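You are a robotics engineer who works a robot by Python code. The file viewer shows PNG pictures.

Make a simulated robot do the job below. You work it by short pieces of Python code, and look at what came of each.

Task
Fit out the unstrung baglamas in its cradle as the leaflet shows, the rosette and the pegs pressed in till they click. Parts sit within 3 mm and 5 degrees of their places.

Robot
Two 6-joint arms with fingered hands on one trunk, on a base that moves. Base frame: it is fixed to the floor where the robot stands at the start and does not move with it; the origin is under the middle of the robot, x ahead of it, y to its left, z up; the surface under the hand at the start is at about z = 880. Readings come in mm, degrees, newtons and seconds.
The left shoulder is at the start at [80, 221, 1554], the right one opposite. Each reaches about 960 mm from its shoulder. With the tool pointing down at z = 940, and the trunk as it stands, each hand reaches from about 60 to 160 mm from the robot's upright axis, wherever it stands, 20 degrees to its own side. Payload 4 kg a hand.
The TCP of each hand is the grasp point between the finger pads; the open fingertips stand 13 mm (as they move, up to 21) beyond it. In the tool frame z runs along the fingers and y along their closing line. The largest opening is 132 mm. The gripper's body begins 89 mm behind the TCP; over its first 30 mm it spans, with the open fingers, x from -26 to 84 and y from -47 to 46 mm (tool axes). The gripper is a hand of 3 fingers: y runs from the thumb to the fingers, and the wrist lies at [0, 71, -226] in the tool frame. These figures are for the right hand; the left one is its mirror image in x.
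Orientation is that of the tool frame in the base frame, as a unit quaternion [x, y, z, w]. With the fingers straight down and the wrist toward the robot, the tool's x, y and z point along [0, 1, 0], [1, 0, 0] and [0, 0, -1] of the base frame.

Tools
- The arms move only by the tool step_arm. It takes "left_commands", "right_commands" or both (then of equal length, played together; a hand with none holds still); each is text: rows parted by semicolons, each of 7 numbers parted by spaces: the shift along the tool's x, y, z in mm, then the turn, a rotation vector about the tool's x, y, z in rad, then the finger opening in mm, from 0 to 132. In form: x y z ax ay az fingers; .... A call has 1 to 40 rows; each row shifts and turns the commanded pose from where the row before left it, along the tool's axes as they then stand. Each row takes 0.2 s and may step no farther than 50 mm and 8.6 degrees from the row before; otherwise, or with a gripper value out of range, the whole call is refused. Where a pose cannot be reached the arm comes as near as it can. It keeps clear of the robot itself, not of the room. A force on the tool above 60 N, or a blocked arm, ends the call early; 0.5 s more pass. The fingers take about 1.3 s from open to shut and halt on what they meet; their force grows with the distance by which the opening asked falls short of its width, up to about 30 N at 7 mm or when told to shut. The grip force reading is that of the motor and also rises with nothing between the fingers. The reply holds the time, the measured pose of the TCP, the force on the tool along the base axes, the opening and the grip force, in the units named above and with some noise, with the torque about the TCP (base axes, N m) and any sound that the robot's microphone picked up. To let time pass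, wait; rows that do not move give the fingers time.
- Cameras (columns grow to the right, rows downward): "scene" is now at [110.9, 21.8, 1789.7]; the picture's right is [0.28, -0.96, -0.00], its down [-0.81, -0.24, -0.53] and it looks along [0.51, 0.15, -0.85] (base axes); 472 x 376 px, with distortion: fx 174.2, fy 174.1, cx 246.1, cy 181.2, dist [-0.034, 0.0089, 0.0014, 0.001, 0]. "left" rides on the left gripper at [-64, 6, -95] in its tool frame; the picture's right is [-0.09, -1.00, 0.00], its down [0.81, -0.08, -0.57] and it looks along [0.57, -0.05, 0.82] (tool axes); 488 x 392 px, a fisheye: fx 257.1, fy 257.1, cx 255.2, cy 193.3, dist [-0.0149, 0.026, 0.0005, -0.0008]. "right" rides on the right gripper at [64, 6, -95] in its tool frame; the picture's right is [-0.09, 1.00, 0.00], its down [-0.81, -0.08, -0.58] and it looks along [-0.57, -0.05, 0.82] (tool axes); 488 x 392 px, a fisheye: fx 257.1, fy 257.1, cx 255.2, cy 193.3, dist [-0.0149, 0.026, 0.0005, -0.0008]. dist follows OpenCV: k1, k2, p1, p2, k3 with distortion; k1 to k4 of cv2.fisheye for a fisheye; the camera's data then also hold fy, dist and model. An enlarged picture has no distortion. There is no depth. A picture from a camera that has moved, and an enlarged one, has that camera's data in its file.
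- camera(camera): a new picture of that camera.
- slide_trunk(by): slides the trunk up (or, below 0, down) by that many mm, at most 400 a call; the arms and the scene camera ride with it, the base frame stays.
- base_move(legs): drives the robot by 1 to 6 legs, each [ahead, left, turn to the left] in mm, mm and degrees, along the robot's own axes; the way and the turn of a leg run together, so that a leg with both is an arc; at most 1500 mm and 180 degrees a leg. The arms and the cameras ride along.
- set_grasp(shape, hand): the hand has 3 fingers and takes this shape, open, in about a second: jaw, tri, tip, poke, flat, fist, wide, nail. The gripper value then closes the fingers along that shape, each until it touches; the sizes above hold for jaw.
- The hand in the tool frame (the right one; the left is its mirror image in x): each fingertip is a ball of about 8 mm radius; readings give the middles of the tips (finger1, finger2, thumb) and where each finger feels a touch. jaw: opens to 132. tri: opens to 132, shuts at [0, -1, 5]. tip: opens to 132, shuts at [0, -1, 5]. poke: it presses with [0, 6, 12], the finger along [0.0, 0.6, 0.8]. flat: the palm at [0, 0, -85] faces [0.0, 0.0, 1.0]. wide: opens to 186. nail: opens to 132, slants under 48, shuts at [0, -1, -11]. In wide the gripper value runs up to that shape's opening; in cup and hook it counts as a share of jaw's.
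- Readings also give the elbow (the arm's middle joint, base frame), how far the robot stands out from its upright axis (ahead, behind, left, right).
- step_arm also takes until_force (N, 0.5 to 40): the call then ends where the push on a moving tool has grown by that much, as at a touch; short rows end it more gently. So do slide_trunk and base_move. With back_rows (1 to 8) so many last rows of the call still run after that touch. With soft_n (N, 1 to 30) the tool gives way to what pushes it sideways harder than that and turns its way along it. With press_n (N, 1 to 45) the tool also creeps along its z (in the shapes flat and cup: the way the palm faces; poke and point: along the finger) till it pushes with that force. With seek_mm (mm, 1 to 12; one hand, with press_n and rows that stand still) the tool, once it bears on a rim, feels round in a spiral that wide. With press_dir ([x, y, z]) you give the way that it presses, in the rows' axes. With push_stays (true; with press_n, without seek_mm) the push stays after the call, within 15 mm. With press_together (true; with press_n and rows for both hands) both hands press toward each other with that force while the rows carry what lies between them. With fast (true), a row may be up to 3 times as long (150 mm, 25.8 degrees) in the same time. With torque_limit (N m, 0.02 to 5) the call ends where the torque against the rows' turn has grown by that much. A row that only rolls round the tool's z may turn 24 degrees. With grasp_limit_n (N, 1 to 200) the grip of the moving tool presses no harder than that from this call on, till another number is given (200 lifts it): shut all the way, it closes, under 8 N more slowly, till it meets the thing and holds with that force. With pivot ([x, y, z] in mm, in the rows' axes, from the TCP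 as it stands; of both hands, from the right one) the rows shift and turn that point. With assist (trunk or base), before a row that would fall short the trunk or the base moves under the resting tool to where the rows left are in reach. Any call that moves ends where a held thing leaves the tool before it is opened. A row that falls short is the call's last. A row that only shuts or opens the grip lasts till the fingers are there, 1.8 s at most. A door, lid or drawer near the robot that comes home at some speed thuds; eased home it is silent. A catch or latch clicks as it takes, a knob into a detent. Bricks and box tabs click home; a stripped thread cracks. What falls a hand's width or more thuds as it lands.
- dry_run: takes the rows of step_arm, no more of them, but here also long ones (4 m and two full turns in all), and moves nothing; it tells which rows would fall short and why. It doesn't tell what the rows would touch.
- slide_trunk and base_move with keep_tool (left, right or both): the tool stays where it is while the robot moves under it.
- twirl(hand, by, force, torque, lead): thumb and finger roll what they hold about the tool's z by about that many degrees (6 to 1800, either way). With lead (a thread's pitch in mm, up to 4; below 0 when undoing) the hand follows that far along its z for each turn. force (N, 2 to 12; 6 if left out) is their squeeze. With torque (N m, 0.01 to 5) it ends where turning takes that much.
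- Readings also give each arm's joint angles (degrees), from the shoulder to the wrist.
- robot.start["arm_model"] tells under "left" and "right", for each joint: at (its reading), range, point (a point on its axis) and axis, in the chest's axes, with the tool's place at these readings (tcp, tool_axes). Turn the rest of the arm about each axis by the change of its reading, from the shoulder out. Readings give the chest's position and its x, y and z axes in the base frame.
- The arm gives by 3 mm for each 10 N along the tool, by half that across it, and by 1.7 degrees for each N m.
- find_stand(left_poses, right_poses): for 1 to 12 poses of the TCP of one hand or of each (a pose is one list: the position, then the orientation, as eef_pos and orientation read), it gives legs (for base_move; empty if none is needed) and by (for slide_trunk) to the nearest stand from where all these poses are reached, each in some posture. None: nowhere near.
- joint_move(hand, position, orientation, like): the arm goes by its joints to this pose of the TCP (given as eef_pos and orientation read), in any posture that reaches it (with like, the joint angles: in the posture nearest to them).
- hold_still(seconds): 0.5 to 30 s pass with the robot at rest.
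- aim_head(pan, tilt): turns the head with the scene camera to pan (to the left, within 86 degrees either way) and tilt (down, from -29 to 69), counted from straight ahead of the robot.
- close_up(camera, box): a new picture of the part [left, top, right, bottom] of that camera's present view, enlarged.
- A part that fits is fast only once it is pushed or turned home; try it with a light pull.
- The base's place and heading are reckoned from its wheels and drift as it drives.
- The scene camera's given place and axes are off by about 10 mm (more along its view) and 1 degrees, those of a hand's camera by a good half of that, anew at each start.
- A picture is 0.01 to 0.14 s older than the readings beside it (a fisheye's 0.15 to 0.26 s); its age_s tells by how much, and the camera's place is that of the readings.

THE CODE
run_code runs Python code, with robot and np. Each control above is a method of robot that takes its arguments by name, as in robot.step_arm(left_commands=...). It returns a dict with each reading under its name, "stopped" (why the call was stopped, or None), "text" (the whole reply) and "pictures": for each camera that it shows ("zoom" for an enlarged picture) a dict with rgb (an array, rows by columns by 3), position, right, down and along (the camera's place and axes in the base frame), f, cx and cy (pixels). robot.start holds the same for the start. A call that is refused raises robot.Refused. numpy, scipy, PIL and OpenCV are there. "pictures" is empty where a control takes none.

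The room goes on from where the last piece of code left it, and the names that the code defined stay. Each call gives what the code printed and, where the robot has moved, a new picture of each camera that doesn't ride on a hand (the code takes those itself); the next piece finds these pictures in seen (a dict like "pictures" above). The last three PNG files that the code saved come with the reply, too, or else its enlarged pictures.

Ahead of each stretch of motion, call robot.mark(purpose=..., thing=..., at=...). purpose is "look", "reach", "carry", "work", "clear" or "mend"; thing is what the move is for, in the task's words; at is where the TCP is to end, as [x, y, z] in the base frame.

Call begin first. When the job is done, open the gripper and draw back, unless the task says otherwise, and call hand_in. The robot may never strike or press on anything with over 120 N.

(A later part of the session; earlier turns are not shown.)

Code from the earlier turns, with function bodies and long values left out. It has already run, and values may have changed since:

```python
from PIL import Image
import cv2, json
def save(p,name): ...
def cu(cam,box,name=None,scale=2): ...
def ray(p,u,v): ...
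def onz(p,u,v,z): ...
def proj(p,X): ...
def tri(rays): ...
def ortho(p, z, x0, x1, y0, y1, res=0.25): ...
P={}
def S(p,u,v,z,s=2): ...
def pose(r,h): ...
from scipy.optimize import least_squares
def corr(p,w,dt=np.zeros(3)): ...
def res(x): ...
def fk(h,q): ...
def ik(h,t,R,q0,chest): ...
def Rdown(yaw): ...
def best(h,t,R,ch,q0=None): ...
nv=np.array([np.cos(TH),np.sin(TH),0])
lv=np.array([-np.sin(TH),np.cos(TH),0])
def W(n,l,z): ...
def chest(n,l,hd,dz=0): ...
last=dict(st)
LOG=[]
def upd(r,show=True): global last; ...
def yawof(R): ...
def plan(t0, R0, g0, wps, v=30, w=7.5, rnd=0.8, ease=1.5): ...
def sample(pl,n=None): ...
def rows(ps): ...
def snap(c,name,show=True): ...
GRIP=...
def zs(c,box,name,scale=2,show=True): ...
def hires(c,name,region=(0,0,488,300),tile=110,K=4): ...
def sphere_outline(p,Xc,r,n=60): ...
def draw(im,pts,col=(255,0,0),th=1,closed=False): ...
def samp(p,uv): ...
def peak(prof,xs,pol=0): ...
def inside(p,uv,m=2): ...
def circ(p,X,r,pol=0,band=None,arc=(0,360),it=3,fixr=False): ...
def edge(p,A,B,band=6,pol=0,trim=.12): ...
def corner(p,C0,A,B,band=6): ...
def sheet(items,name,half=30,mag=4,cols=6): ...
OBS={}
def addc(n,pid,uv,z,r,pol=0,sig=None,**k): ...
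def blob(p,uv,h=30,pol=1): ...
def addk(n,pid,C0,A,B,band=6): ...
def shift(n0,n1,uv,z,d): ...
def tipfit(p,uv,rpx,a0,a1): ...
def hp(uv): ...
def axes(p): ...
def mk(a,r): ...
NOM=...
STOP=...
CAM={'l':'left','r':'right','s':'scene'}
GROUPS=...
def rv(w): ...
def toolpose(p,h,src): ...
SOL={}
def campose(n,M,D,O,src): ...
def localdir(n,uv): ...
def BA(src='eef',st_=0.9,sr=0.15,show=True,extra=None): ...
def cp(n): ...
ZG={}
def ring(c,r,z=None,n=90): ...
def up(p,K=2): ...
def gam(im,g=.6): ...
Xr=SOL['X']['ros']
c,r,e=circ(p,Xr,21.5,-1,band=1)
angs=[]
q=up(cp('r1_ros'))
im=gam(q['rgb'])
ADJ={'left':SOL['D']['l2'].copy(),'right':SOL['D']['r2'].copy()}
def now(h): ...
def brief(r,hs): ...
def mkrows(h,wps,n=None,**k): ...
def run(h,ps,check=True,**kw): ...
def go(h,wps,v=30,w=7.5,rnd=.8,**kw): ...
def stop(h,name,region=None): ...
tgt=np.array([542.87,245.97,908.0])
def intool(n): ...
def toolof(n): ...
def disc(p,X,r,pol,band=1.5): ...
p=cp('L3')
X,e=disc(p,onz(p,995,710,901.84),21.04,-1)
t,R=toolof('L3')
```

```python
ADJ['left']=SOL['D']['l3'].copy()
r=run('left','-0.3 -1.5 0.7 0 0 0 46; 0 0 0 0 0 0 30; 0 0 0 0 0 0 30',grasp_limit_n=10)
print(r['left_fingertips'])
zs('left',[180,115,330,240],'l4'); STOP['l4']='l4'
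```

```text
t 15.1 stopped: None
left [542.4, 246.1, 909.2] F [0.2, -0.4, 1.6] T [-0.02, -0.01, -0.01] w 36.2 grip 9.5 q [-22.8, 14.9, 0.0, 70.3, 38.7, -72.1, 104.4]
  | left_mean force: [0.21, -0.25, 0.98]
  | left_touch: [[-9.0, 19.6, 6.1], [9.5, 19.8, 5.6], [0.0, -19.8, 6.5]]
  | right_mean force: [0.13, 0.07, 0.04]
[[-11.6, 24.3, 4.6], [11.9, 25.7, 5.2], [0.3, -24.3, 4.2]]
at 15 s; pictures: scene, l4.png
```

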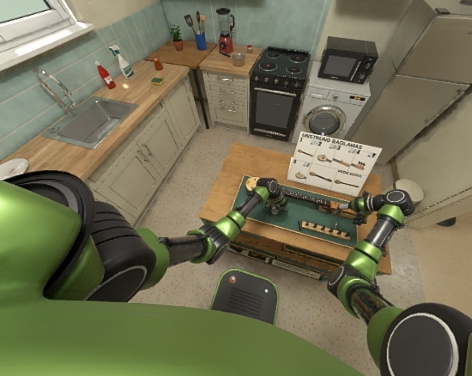

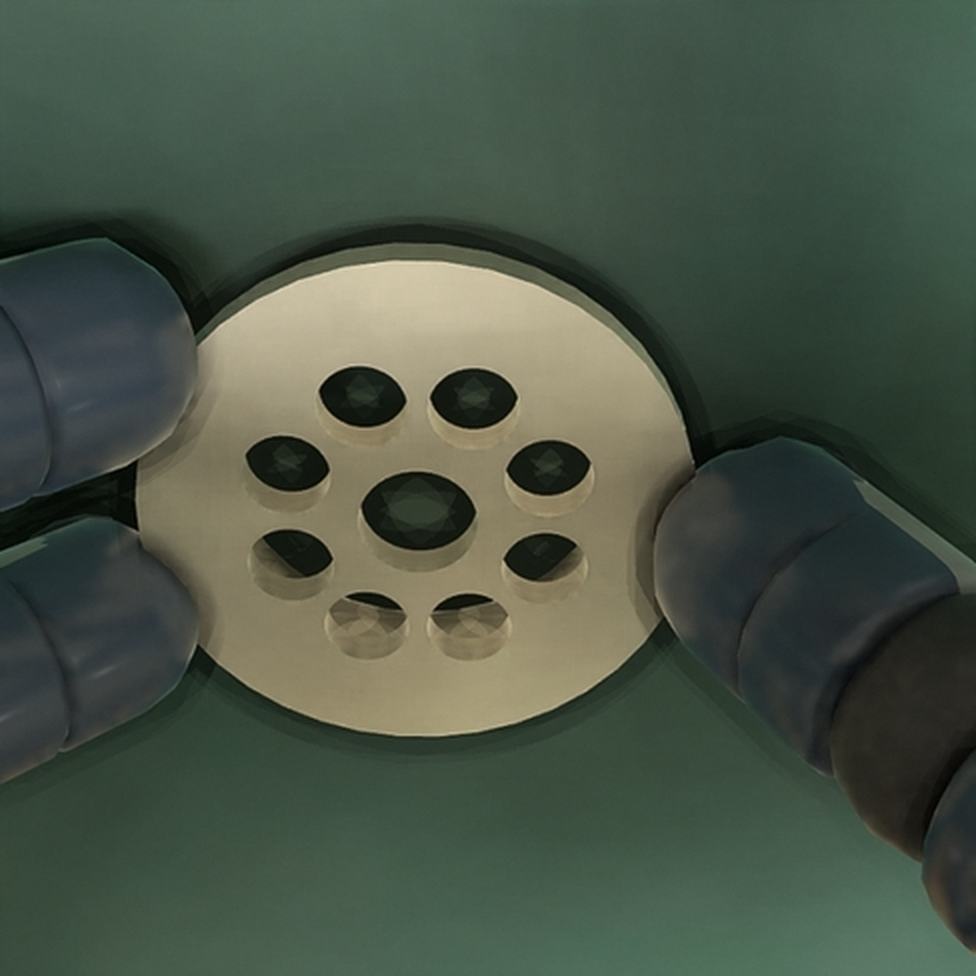

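```python
def tooldisc(n,X0,r,pol,arc=(0,360)):
    # disc whose plane is the tool's xy plane
    p=intool(n); X=np.array(X0,float); o=p['position']
    for b in (2,.8,.5):
        X,rr,e=circ(p,X,r,pol,band=b,arc=arc,it=2); X=o+(X-o)*r/rr
    return X,e
print(tooldisc('l4',[0,0,7],21.0,-1)); print(tooldisc('L3',[0,-1,7],21.0,-1))
print(P['l4']['position'],P['L3']['position'],P['l4']['along'],P['L3']['along'])
print(LOG[-1]['text'])
```

```text
(array([0.73, 1.21, 6.03]), 0.03340538860677533)
(array([-0.21, -0.9 ,  6.96]), 0.023401891845402645)
[ 600.1  274.4 1002.9] [ 597.1  276.1 1004.3] [-0.51 -0.26 -0.82] [-0.52 -0.26 -0.82]
time_s: 15.1
left_eef_pos: [542.4, 246.1, 909.2]
left_orientation: [-0.187, 0.982, -0.001, -0.001]
left_ft_force: [0.2, -0.4, 1.6]
left_mean force: [0.21, -0.25, 0.98]
left_ft_torque: [-0.02, -0.01, -0.01]
left_gripper_width: 36.2
left_grip_force: 9.5
left_shape: jaw
left_fingertips: [[-11.6, 24.3, 4.6], [11.9, 25.7, 5.2], [0.3, -24.3, 4.2]]
left_touch: [[-9.0, 19.6, 6.1], [9.5, 19.8, 5.6], [0.0, -19.8, 6.5]]
left_joint angles: [-22.8, 14.9, 0.0, 70.3, 38.7, -72.1, 104.4]
left_elbow: [175.7, 314.5, 1205.7]
right_eef_pos: [674.0, -53.1, 1022.0]
right_orientation: [0.997, 0.08, 0.0, -0.003]
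right_ft_force: [0.1, 0.1, -0.7]
right_mean force: [0.13, 0.07, 0.04]
right_ft_torque: [0.04, 0.01, -0.03]
right_gripper_width: 60.0
right_grip_force: 0.1
right_shape: jaw
right_fingertips: [[12.0, 37.5, 5.0], [-12.3, 38.4, 4.6], [-0.9, -39.1, 3.3]]
right_joint angles: [25.9, 15.0, 0.0, 89.4, 41.9, -109.3, 89.5]
right_elbow: [343.4, -96.5, 1202.5]
left joints allow a turn about the tool's z of: [290.0, -50.0]
trunk travel left (down, up): [-806.0, 34.0]
robot x, y, heading: [50.3, 84.1, 21.6]
stands out: [613.0, 290.0, 313.0, 491.0]
chest position: [55.7, 84.2, 1554.0]
chest axes: [[0.9273, 0.3743, -0.0023], [-0.3743, 0.9273, 0.0011], [0.0025, -0.0001, 1.0]]
head pan, tilt: [16.1, 57.8]
at 15 s; pictures: none, as the robot has not moved
```

```python
# true pose now, from the rosette's known place
ro=np.array([0.73,1.21,6.03]); _,Rn=now('left'); tn=SOL['X']['ros']-Rn@ro; print(tn,yawof(Rn))
TRUE={'left':(tn,Rn)}
def now(h): return TRUE[h]
def run(h,ps,check=True,**kw):
    s=rows(ps) if not isinstance(ps,str) else ps; cmd={h+'_commands':s}
    if check:
        tx=robot.dry_run(**cmd)['text']
        if 'fall short' in tx: print('NOT MOVED',tx); return None
    e0=np.array(last[h+'_eef_pos'])
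    r=upd(robot.step_arm(**cmd,**kw),False); GRIP[h]=float(s.split()[-1]); brief(r,[h])
    t,R=TRUE[h]
    if r['stopped'] or 'press_n' in kw: t=t+np.array(r[h+'_eef_pos'])-e0
    else:
        for row in s.split(';'):
            a=np.array(row.split(),float); t=t+R@a[:3]; R=R@rv(a[3:6])
    TRUE[h]=(t,R); print('expected',t,round(yawof(R),2)); return r
yaw=yawof(Rn)+19.2; Rp=Rdown(yaw); hole=np.array([593.9,380.0,962.0])
tgt=hole-Rp@[ro[0],ro[1],0]+[0,0,48]
robot.mark(purpose='carry',thing='rosette',at=(tgt-[0,0,35]).tolist())
go('left',[(tn+[0,0,20],Rn,30,14),(tn+[6,14,88],Rdown(yaw-15),30,24),(tgt,Rp,30,26)],rnd=.9)
stop('left','L5',(0,0,488,290)); Image.fromarray(P['L5']['rgb'][:1160]).save('a.png')
```

```text
[543.83 244.75 907.69] 111.66964552036544
t 18.3 stopped: stopped in row 13 (left hand): the held thing left the tool; the commanded pose is now the measured one
left [593.0, 378.9, 1009.5] F [-0.9, -0.9, 0.4] T [0.02, 0.0, 0.0] w 30.0 grip 0.1 q [-9.3, 20.9, 0.0, 78.8, 35.0, -80.3, 117.7]
  | stopped in row 13 (left hand): the held thing left the tool; the commanded pose is now the measured one
expected [ 594.43  377.55 1007.99] 111.67
L5 took 15.2
at 18 s; pictures: scene, a.png
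```

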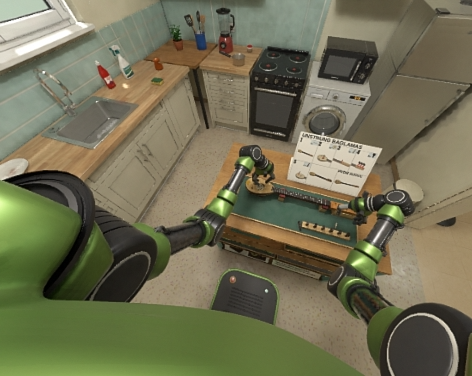

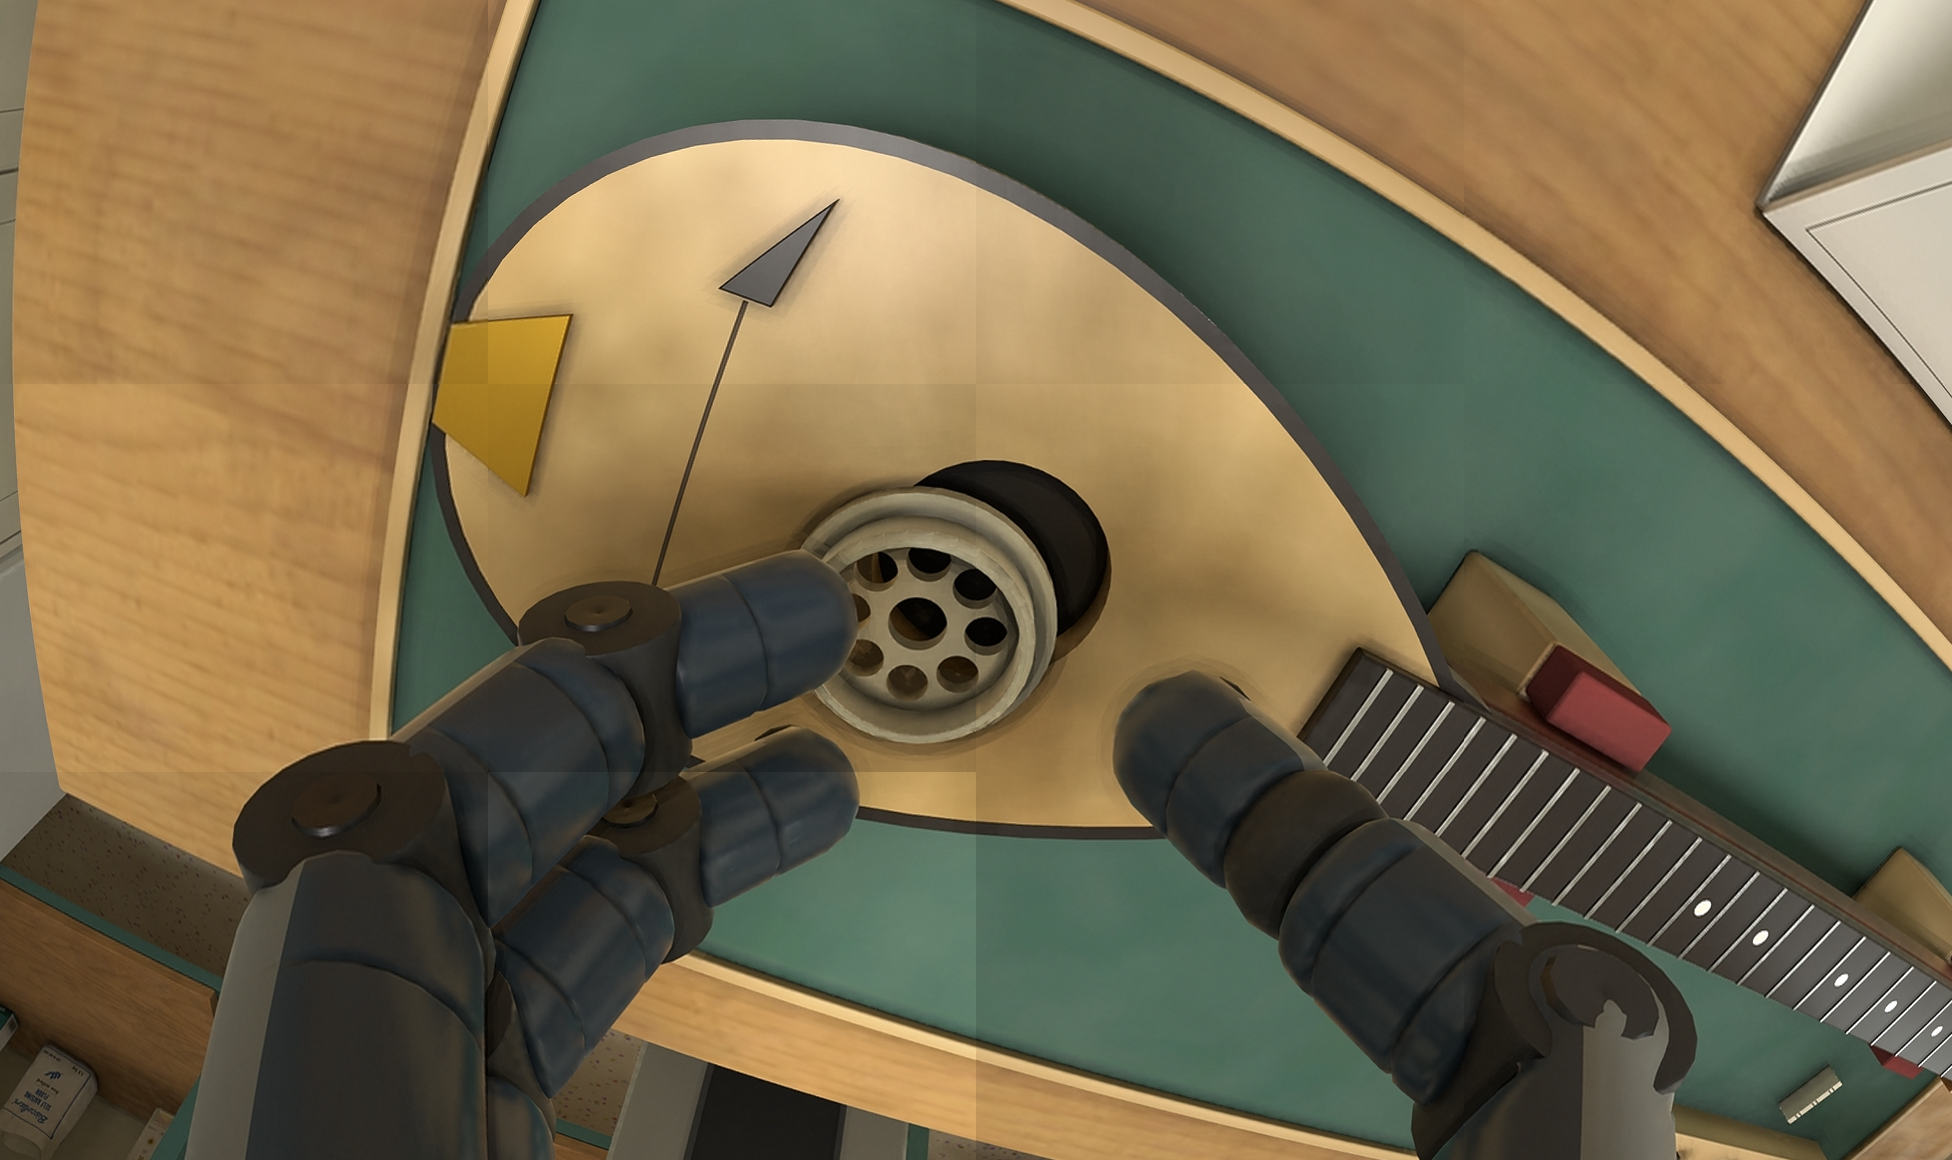

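```python
zs('left',[190,105,290,195],'l5z'); STOP['l5z']='l5'
for pid,uv in [('d12',(1703,908)),('d10',(1761,938)),('d7',(1841,980)),('d5',(1890,1006)),('d3',(1937,1031))]: addc('L5',pid,uv,965.2,2.25,-1,band=2)
p=cp('L5'); print(circ(p,[593.9,380,962],18,1,band=3,arc=(-100,70)))
zs('scene',[243,168,283,200],'S5')
print(last['left_fingertips'])
```

```text
L5 d12 [651.5  224.61 965.2 ] r 2.22 res 0.043
L5 d10 [661.12 199.99 965.2 ] r 2.24 res 0.048
L5 d7 [677.77 157.4  965.2 ] r 2.24 res 0.066
L5 d5 [690.5  124.74 965.2 ] r 2.23 res 0.097
L5 d3 [704.79  88.32 965.2 ] r 2.22 res 0.134
(array([592.87, 379.66, 962.  ]), np.float64(17.938653187579867), 0.014839217916884806)
[[-12.4, 23.6, 5.0], [12.5, 23.4, 5.0], [-0.5, -23.6, 4.1]]
at 18 s; pictures: l5z.png, S5.png
```

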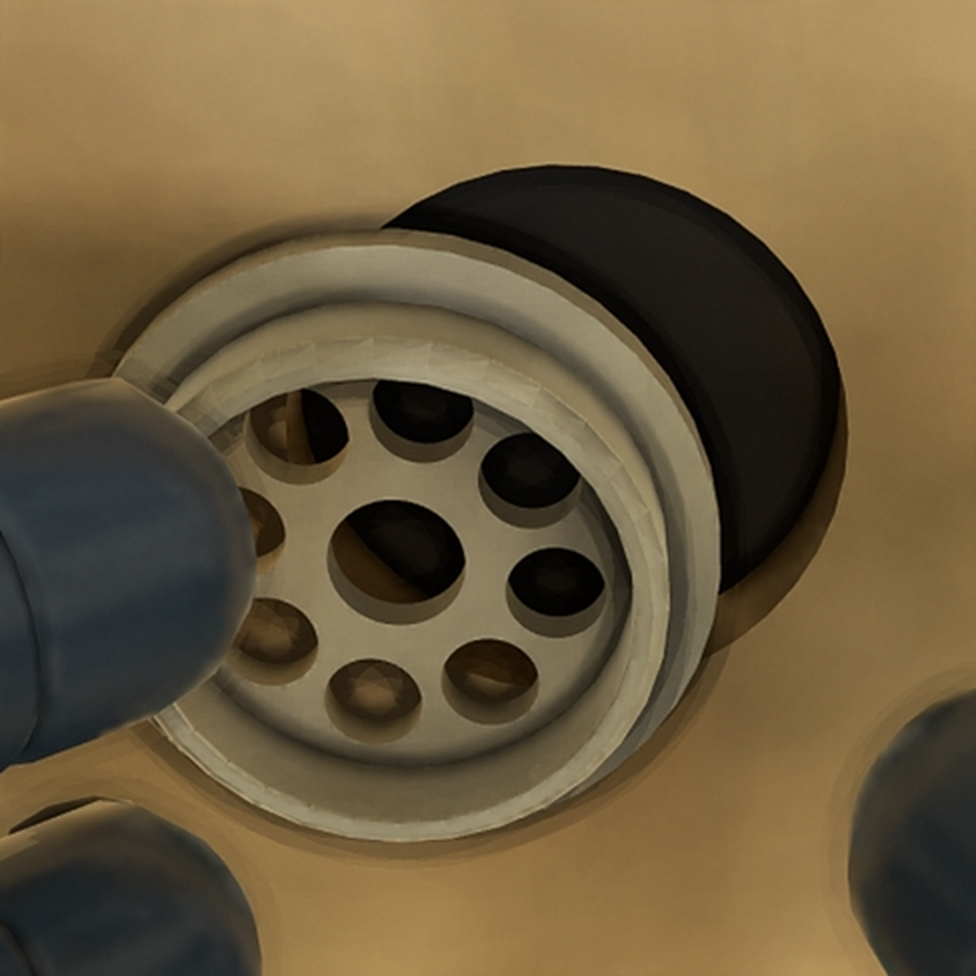

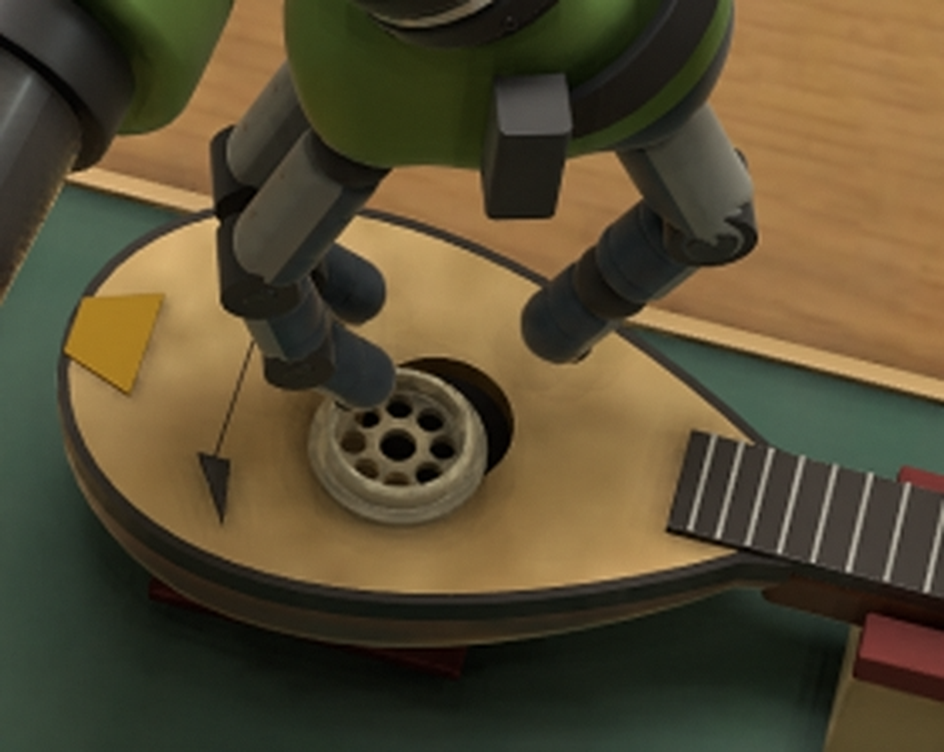

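```python
STOP['S5']='s2'
OBS['L5','hole']=proj(p,circ(p,[592.9,379.7,962],18,1,band=1,arc=(-100,70))[0])
for n in ['L1','L2']:
    q=cp(n); OBS[n,'hole']=proj(q,circ(q,[593.9,380,962],18,1,band=1.5)[0])
for pid,c,a,b in [('tpF',(572,314),(455,323),(527,490)),('tpN',(526,496),(572,316),(440,426)),('tFtip',(839,198),(722,287),(773,305)),('tFa',(719,288),(837,200),(772,306)),('tFb',(772,307),(837,200),(720,288)),('fbE',(1359,648),(1305,728),(1440,688))]:
    addk('L5',pid,c,a,b,4)
for pid,c,a,b in [('tpF',(164,293),(85,297),(132,388)),('tpN',(130,394),(164,295),(68,353)),('tNa',(197,452),(230,458),(221,520)),('tNb',(230,458),(198,452),(223,520)),('tNtip',(222,525),(198,453),(230,458))]:
    addk('S5',pid,hp(c),hp(a),hp(b),2.5)
for pid,c,a,b in [('tpF',(284,145),(237,161),(277,205)),('tpN',(277,210),(284,147),(234,196)),('tFtip',(367,78),(338,118),(359,117)),('tFa',(337,119),(366,80),(359,117)),('tFb',(359,117),(366,80),(338,119))]:
    addk('s_body',pid,hp(c),hp(a),hp(b),2.5)
for pid,c,a,b in [('tNa',(41,213),(78,204),(99,305)),('tNb',(79,204),(42,213),(105,303))]:
    addk('L1',pid,c,a,b,4)
for k in ['hole','tpF','tpN','tFtip','tFa','tFb','tNa','tNb','tNtip']: ZG[k]=963
for k in [('S5','tNtip'),('L5','fbE'),('L1','tNb'),('S5','tNb')]: OBS.pop(k)
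GROUPS+= [['tpF','tpN'],['tFtip','tFa','tFb','tNa']]
def ex(X,M,D):
    a=X['d3']-X['d12']; a/=np.linalg.norm(a); nn=np.cross([0,0,1],a)
    return [(X['hole']-X['d12'])@nn/0.1,((X['tpF']+X['tpN'])/2-X['d12'])@nn/0.2]
BA(extra=ex)
for k in ['hole','tpF','tpN','tFtip','tFa','tFb','tNa','d12','d3']: X=SOL['X'][k]; print(k,X,round(X@nv,2),round(X@lv,2),SOL['sd'][3][SOL['pids'].index(k)])
for n in ['L5','S5','s_body','L1']: print(n,SOL['res'][n])
t,R=toolof('L5'); print(t,yawof(R),R[:,2],'commanded',tgt)
p=cp('l5z'); zt=SOL['X']['hole'][2]
c,r,e=circ(p,onz(p,*hp((397,560)),zt+3),4.4,0,band=.8,arc=(120,300)); print(c,r,e)
c2,r2,e=circ(p,c,21,0,band=.7,arc=(-70,70)); print(c2,r2,e)
q=up(p); im=gam(q['rgb'],.8)
for rr,z,col in [(21,zt+3,(255,0,0)),(17.5,zt+3,(0,255,255)),(17.5,zt+8.5,(0,255,0)),(15,zt+10,(255,255,0)),(18,zt,(255,0,255))]: draw(im,proj(q,ring(c2 if rr!=18 else SOL['X']['hole'],rr,z)),col)
Image.fromarray(im[140:880,80:880]).resize((1400,1295)).save('a.png')
```

```text
cost 48.5 O [-0.19 -2.16 -0.  ]
left [ 1.03 -3.5   1.41] [-0.03  0.42 -0.  ] sd [0.51 0.43 0.57] [0.18 0.13 0.12]
right [ 0.72 -3.02  2.34] [ 0.22 -0.56 -0.27] sd [0.59 0.45 0.61] [0.2  0.15 0.13]
scene [ 5.71 -5.43 -6.17] [ 0.12  0.01 -0.27] sd [2.59 3.56 2.04] [0.23 0.18 0.14]
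  l0 [-0.52 -1.05  0.15] [-0.03  0.02 -0.  ]
  l1 [ 0.45  0.04 -1.19] [ 0.    0.06 -0.02]
  l2 [-1.03 -0.07  0.21] [0.05 0.04 0.03]
  l3 [-0.    0.55  0.65] [-0.07 -0.06 -0.01]
  l5 [ 0.49 -0.15  0.18] [-0.01 -0.04 -0.02]
  r0 [-0.34  0.27 -0.33] [0.01 0.02 0.02]
  r1 [ 0.31  0.38 -0.21] [-0.01  0.02 -0.01]
  r2 [0.54 0.01 0.29] [ 0.07 -0.04  0.01]
  s0 [ 0.06 -0.15  0.31] [ 0.02 -0.   -0.01]
  s2 [-0.06  0.07 -0.21] [-0.02 -0.01  0.02]
hole [593.36 379.34 961.84] 691.1 135.47 [0.7  0.62 0.75]
tpF [580.99 451.88 963.5 ] 706.18 207.5 [0.81 0.74 0.81]
tpN [553.21 440.95 963.55] 676.33 207.51 [0.83 0.73 0.81]
tFtip [618.91 433.2  963.34] 734.62 176.23 [0.78 0.7  0.82]
tFa [598.1  437.4  963.14] 716.79 187.76 [0.79 0.71 0.81]
tFb [601.14 429.67 963.16] 716.79 179.46 [0.78 0.7  0.81]
tNa [550.28 418.79 963.31] 665.48 187.97 [0.78 0.72 0.8 ]
d12 [654.97 222.19 965.02] 690.83 -33.32 [0.57 0.53 0.69]
d3 [708.94  84.54 965.01] 690.6 -181.17 [0.61 0.62 0.7 ]
L5 {'d12': 0.01, 'd10': 0.02, 'd7': 0.02, 'd5': 0.01, 'd3': 0.05, 'hole': 0.04, 'tpF': 0.01, 'tpN': 0.02, 'tFtip': 0.07, 'tFa': 0.08, 'tFb': 0.04}
S5 {'tpF': 0.22, 'tpN': 0.42, 'tNa': 0.11}
s_body {'tpF': 0.51, 'tpN': 1.17, 'tFtip': 1.62, 'tFa': 1.25, 'tFb': 0.53}
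L1 {'d12': 0.02, 'd10': 0.01, 'd7': 0.02, 'ros': 0.02, 'rkTL': 0.04, 'rkNL': 0.04, 'rkBL': 0.07, 'hole': 0.03, 'tNa': 0.04}
[ 593.49  378.75 1009.68] 130.4673253999192 [-0.    0.01 -1.  ] commanded [ 595.24  379.56 1010.  ]
[580.54 382.07 964.84] 4.485391420663277 0.012444664675558048
[580.56 382.05 964.84] 21.00997179643614 0.024965301173388355
at 18 s; pictures: a.png
```

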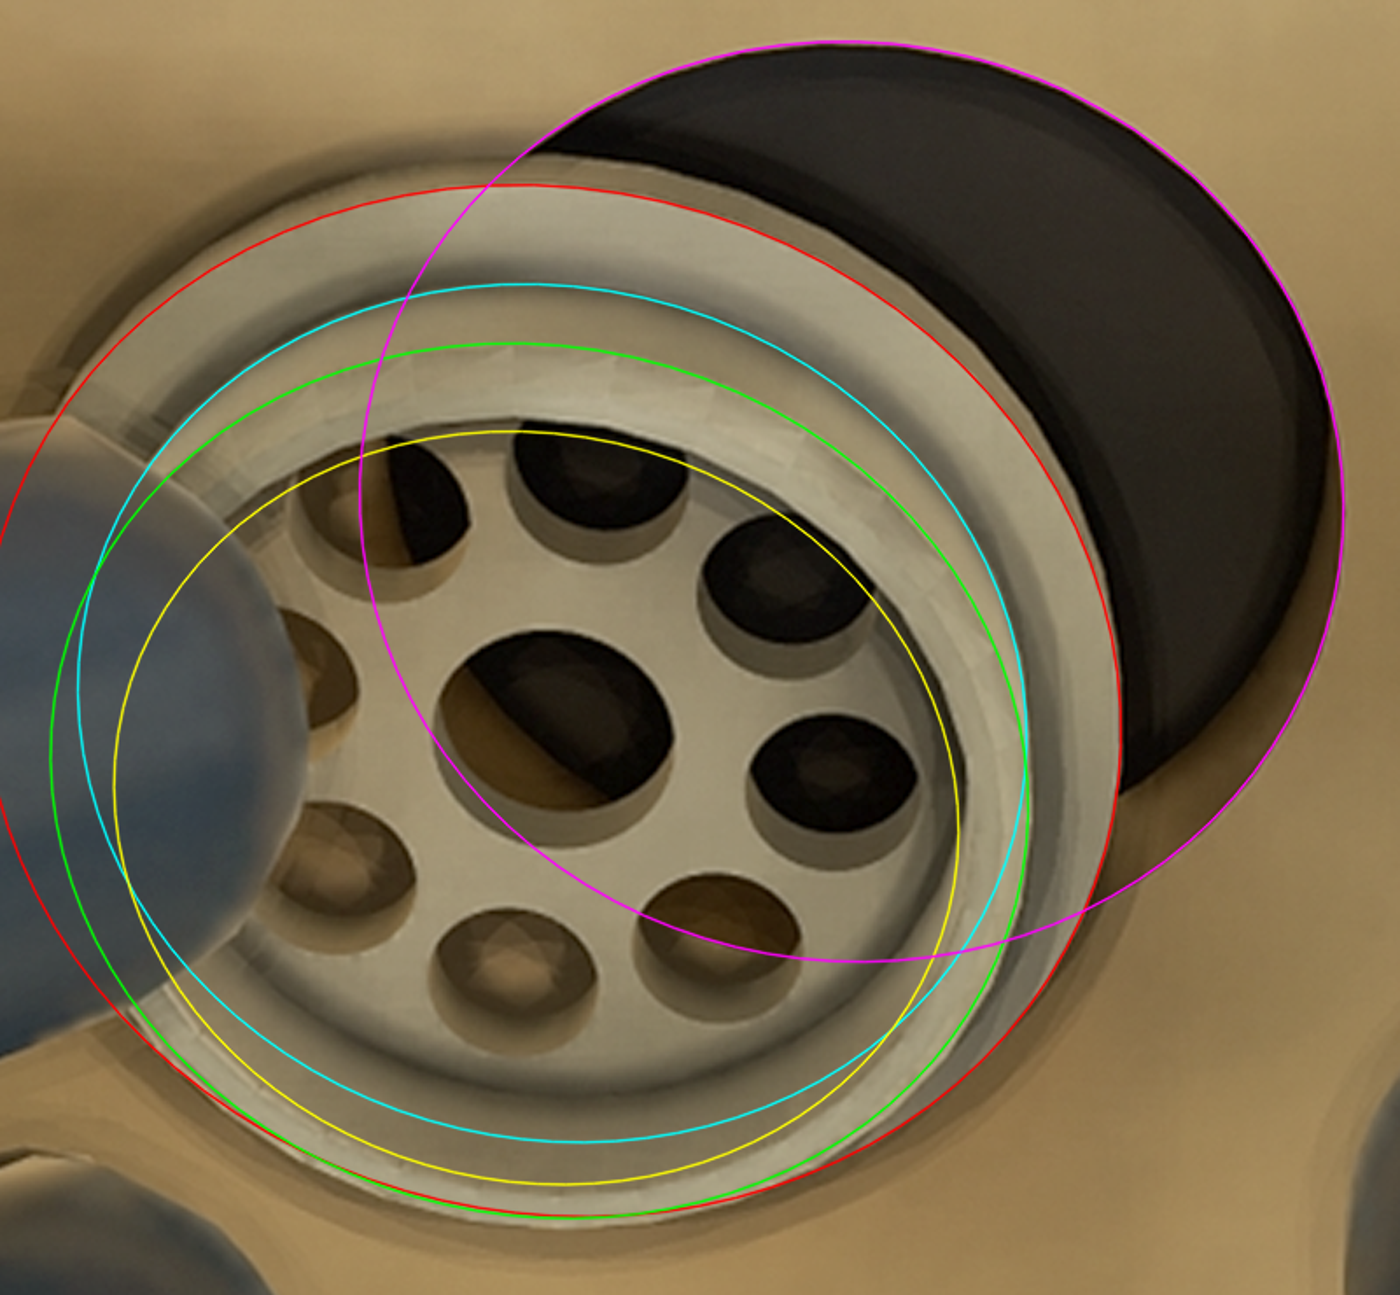

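```python
for k in [('s_body','tpN'),('s_body','tFtip'),('s_body','tFa'),('s_body','tFb'),('s_body','tpF')]: OBS.pop(k)
GROUPS[-1]=['tFtip','tFa','tFb','tNa']; GROUPS[-2]=['tpF','tpN']
BA(extra=ex,show=False)
p=cp('l5z'); zt=SOL['X']['hole'][2]; ROS=circ(p,[580.5,382,zt+3],4.48,0,band=.8,arc=(120,300))[0]; print(ROS,SOL['X']['hole'])
TRUE['left']=toolof('L5'); print(TRUE['left'][0])
robot.mark(purpose='mend',thing='rosette: pick it up again by its flange',at=[580.5,382,975])
r=upd(robot.set_grasp(shape='nail',hand='left'),False); brief(r,['left']); print(r['left_fingertips']); GRIP['left']=132.
p=snap('left','l6'); zs('scene',[238,163,288,203],'S6')
```

```text
cost 20.1 O [-0.24 -2.14 -0.  ]
left [ 1.   -3.63  1.36] [-0.03  0.37 -0.03] sd [0.51 0.44 0.57] [0.18 0.14 0.12]
right [ 0.68 -2.97  2.38] [ 0.23 -0.57 -0.28] sd [0.59 0.44 0.61] [0.2  0.15 0.13]
scene [ 4.31 -3.7  -5.92] [ 0.22  0.09 -0.28] sd [2.91 3.6  2.06] [0.23 0.19 0.14]
[580.56 382.2  964.95] [593.35 379.47 961.95]
[ 593.47  378.87 1009.7 ]
t 19.2 stopped: None
left [592.9, 378.7, 1009.5] F [-0.2, 1.0, 0.6] T [0.04, 0.0, 0.0] w 129.2 grip 0.1 q [-9.4, 20.9, 0.0, 78.8, 35.0, -80.3, 117.7]
[[-11.5, 69.0, 7.0], [11.3, 70.3, 5.7], [0.6, -72.8, 4.8]]
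at 19 s; pictures: scene, l6.png, S6.png
```

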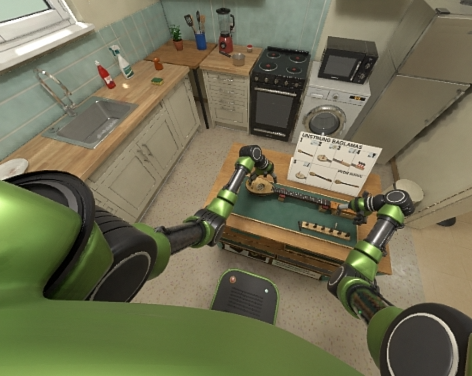

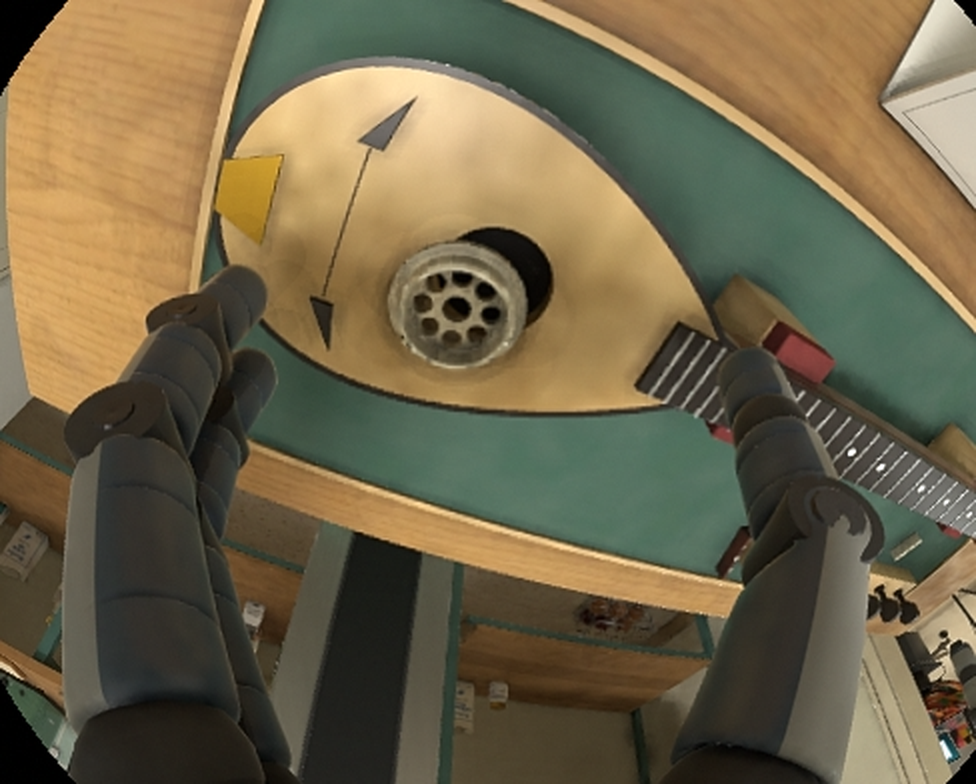

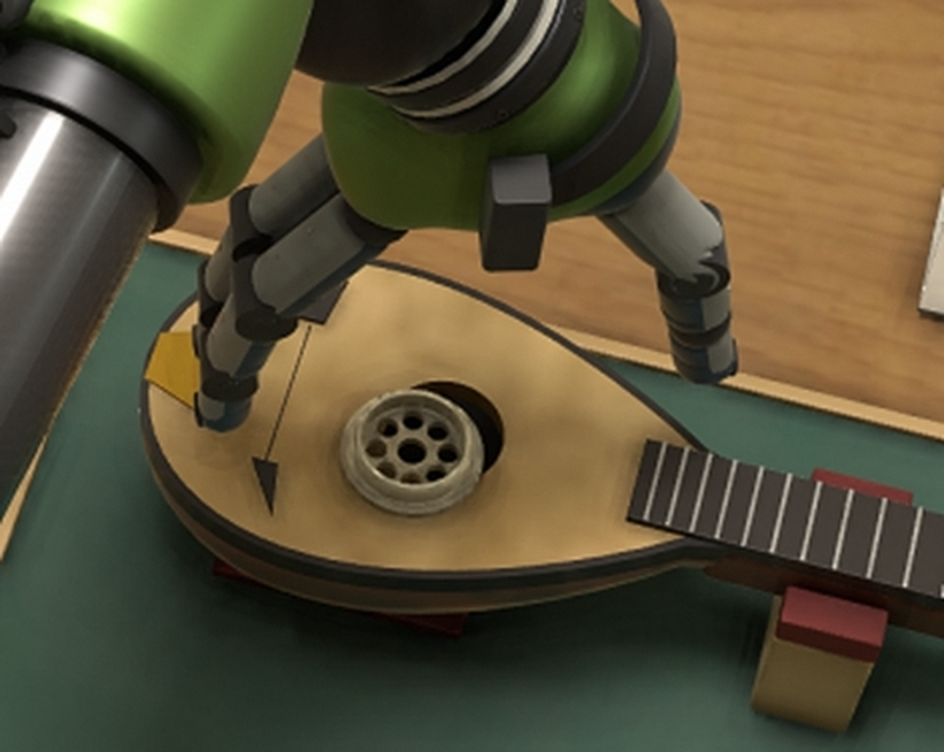

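```python
stop('left','L6',(80,20,420,230))
yaw=95; Rp=Rdown(yaw); tgt=np.array([ROS[0],ROS[1],992.0])-Rp@[0,1.2,0]
r=go('left',[(tgt,Rp,48)]); print(r['left_fingertips'])
zs('left',[130,100,370,260],'l7'); zs('scene',[238,163,288,203],'S7'); STOP['l7']='l7'
```

```text
L6 took 6.6
t 21.6 stopped: None
left [580.2, 380.3, 992.1] F [-0.7, -0.4, 1.0] T [0.02, 0.0, 0.03] w 51.1 grip 0.0 q [-7.9, 26.3, 0.0, 67.5, 40.0, -98.9, 85.3]
expected [580.65 381.   991.99] 95.0
[[-12.4, 32.2, -9.1], [12.9, 32.4, -8.9], [-0.1, -32.8, -9.8]]
at 22 s; pictures: scene, l7.png, S7.png
```

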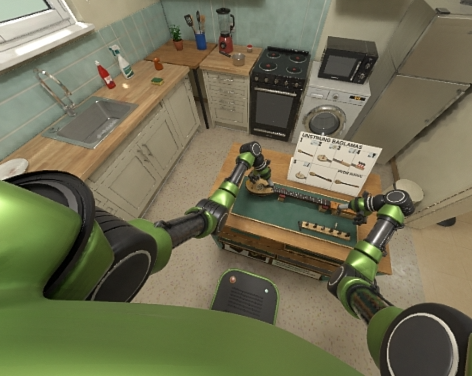

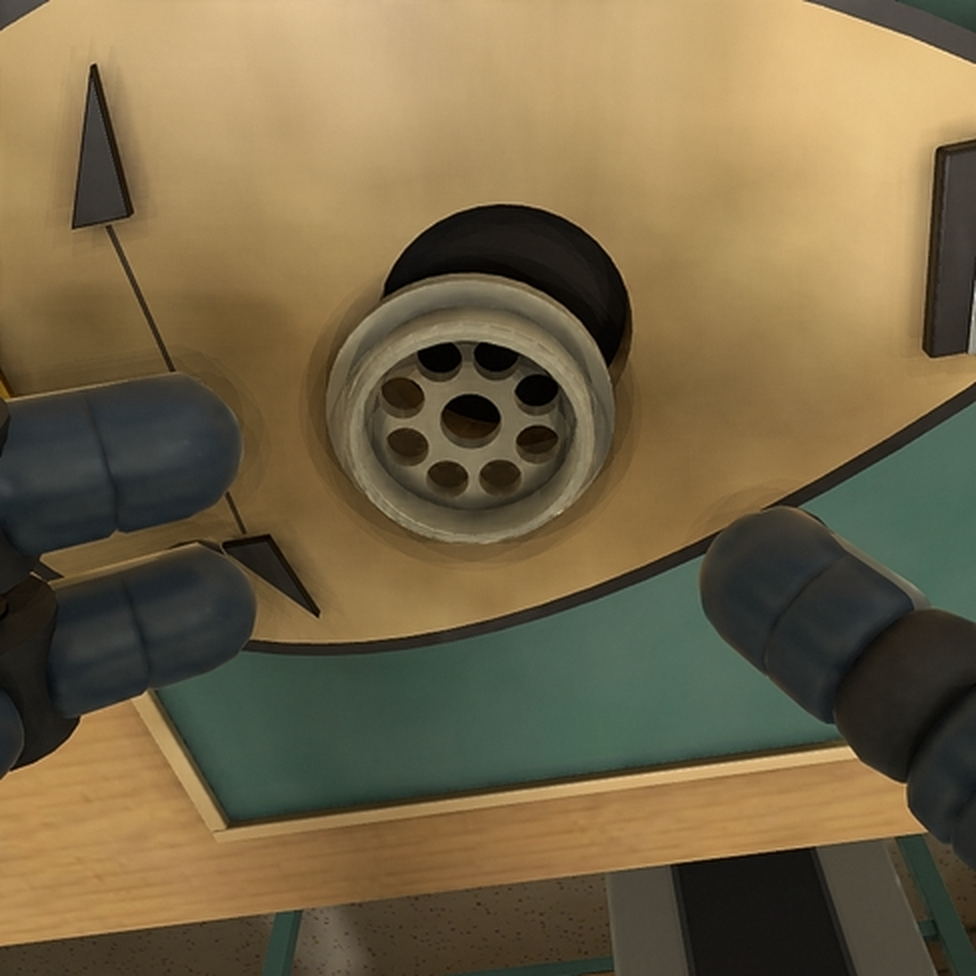

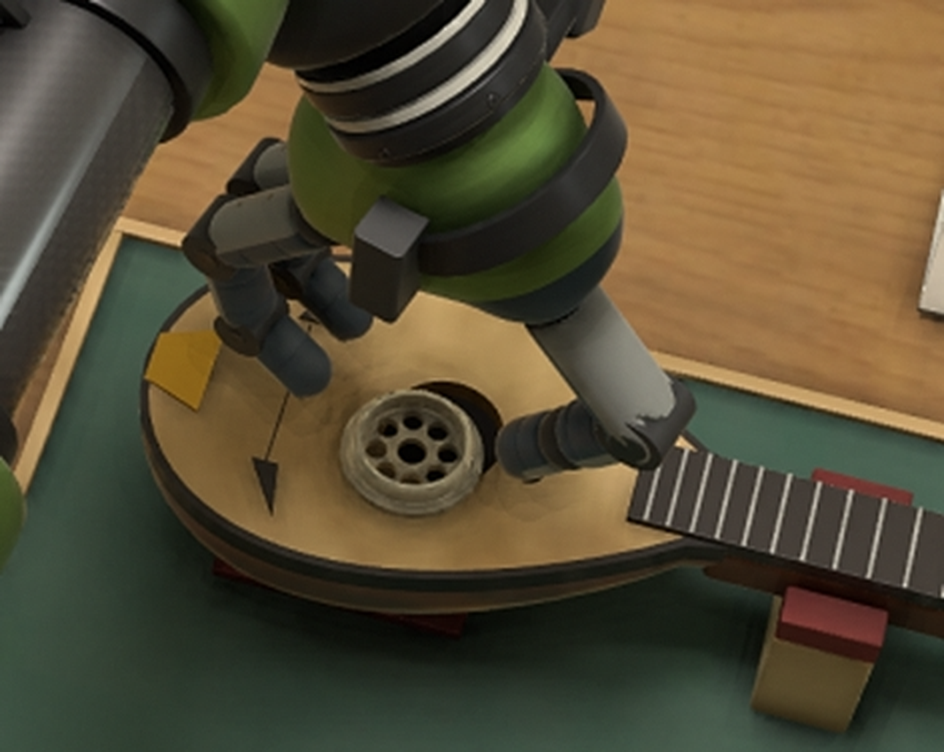

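```python
def pnp(n,obs,prior=None,sr=0.15,st_=2):
    # obs: list of (X, uv); returns the tool pose
    q=intool(n); h=CAM[STOP[n][0]]; t0,R0=prior or toolpose(P[n],h,'eef'); dd=np.array([ray(q,*uv)[1] for _,uv in obs]); X=np.array([a for a,_ in obs])
    def f(x):
        v=(X-t0-x[:3])@(rv(x[3:])@R0)-q['position']; ds=np.linalg.norm(v,axis=1,keepdims=True)
        return np.r_[(np.cross(v/ds,dd)/np.hypot(0.35/q['f'],0.08/ds)).ravel(),x[:3]/st_,x[3:]/np.radians(sr)]
    s=least_squares(f,np.zeros(6),x_scale=[1,1,1,.005,.005,.005],loss='soft_l1',f_scale=2); SOL['D'][STOP[n]]=s.x
    print('pnp',n,s.x[:3],np.degrees(s.x[3:]),'res',np.round(np.linalg.norm(s.fun[:-6].reshape(-1,3),axis=1),1))
    return t0+s.x[:3],rv(s.x[3:])@R0
p=cp('l7'); c,r_,e=circ(p,onz(p,*hp((471,418)),ROS[2]),4.48,0,band=.8,arc=(120,300)); c,r2,e=circ(p,c,21,0,band=.7,arc=(-50,60)); print(c,r_,r2,e)
h_,r3,e=circ(p,SOL['X']['hole']+(c-ROS),18,1,band=1,arc=(-70,40)); print(h_,r3)
X=SOL['X']
t,R=pnp('l7',[(ROS,proj(p,c)),(X['hole'],proj(p,h_)),(X['tFa'],corner(p,hp((72,229)),hp((92,66)),hp((131,215)),2.5)),(X['tNa'],corner(p,hp((221,542)),hp((270,534)),hp((318,616)),2.5))])
print(t,R.T@(ROS-t)); TRUE['left']=(t,R)
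```

```text
[579.46 381.95 964.95] 4.444148183554809 21.728554027703726 0.07721897409898304
[592.89 379.45 961.95] 18.036865688746452
pnp l7 [ 0.26 -0.11 -0.94] [0.02 0.06 0.26] res [3.4 1.1 1.5 6.7]
[580.46 380.19 991.16] [-0.36  2.02 26.2 ]
at 22 s; pictures: none, as the robot has not moved
```

```python
tgt=np.array([ROS[0],ROS[1],967.0])-Rp@[0,1.2,0]
r=go('left',[(tgt,Rp,48)],v=14,rnd=.6)
r=run('left','; '.join(['0 0 0 0 0 0 48']*8),press_n=3); print(r['left_fingertips'])
zs('left',[160,115,350,250],'l8'); STOP['l8']='l8'
```

```text
t 22.9 stopped: None
left [580.5, 380.1, 967.5] F [0.0, 0.5, 0.0] T [0.0, -0.02, 0.01] w 47.4 grip 0.0 q [-8.0, 26.4, 0.0, 63.4, 39.4, -95.5, 82.5]
expected [580.65 381.01 967.01] 95.0
t 24.8 stopped: None
left [580.6, 381.3, 960.3] F [0.2, -0.5, 2.2] T [-0.08, 0.0, -0.01] w 47.6 grip 0.1 q [-7.9, 26.8, 0.0, 61.4, 39.5, -94.3, 81.5]
  | left_mean force: [0.12, 0.03, 0.71]
  | left_touch: [-, -, [2.2, -32.8, -1.9]]
  | right_mean force: [-0.1, -0.13, 0.05]
expected [580.75 382.21 959.81] 95.0
[[-12.2, 32.3, -11.0], [11.6, 31.6, -11.2], [0.3, -33.3, -11.5]]
at 25 s; pictures: scene, l8.png
```

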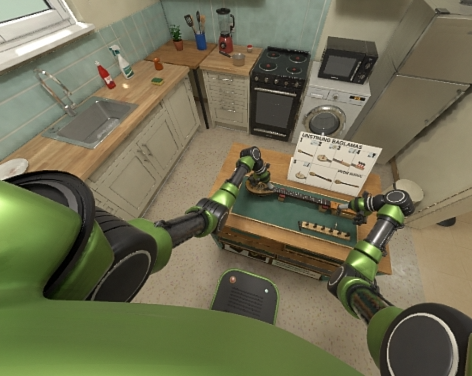

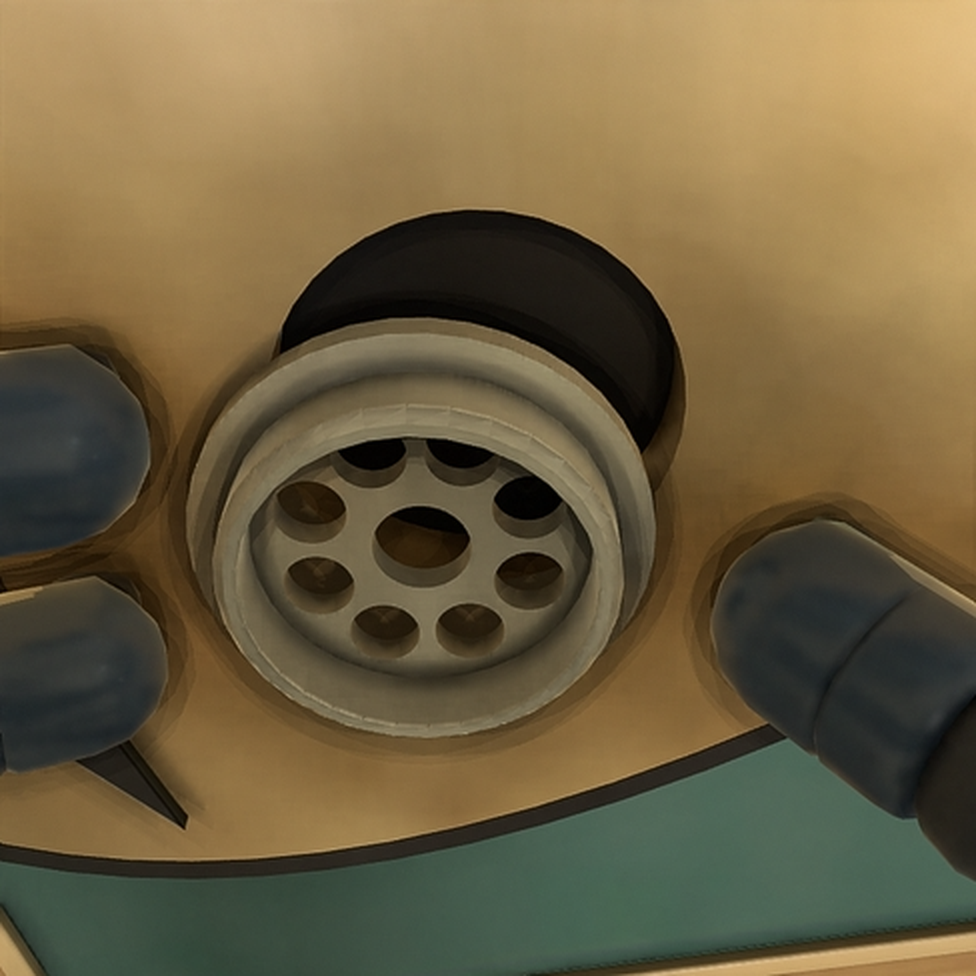

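```python
print(tooldisc('l8',[0,1,-5],4.48,0,arc=(-60,60)))
r=run('left','0 0 0 0 0 0 0; 0 0 0 0 0 0 0',press_n=3,grasp_limit_n=4); print(r['left_fingertips'])
zs('left',[160,115,350,250],'l9'); STOP['l9']='l9'; zs('scene',[248,175,278,199],'S9')
```

```text
(array([ 1.32,  1.93, -3.02]), 0.015878549200703862)
t 26.5 stopped: None
left [580.5, 381.0, 960.2] F [-0.1, -0.8, 3.9] T [-0.06, 0.04, 0.03] w 33.5 grip 3.7 q [-8.0, 26.8, 0.0, 61.3, 39.4, -94.2, 81.5]
  | left_mean force: [0.09, -0.3, 2.41]
  | left_touch: [[-6.7, 16.6, -3.8], [6.8, 16.8, -4.3], [1.9, -24.0, -7.4]]
  | right_mean force: [0.01, 0.03, 0.03]
expected [580.65 381.91 959.71] 95.0
[[-11.7, 21.2, -11.2], [12.4, 20.9, -11.5], [-0.2, -26.9, -12.7]]
at 27 s; pictures: scene, l9.png, S9.png
```

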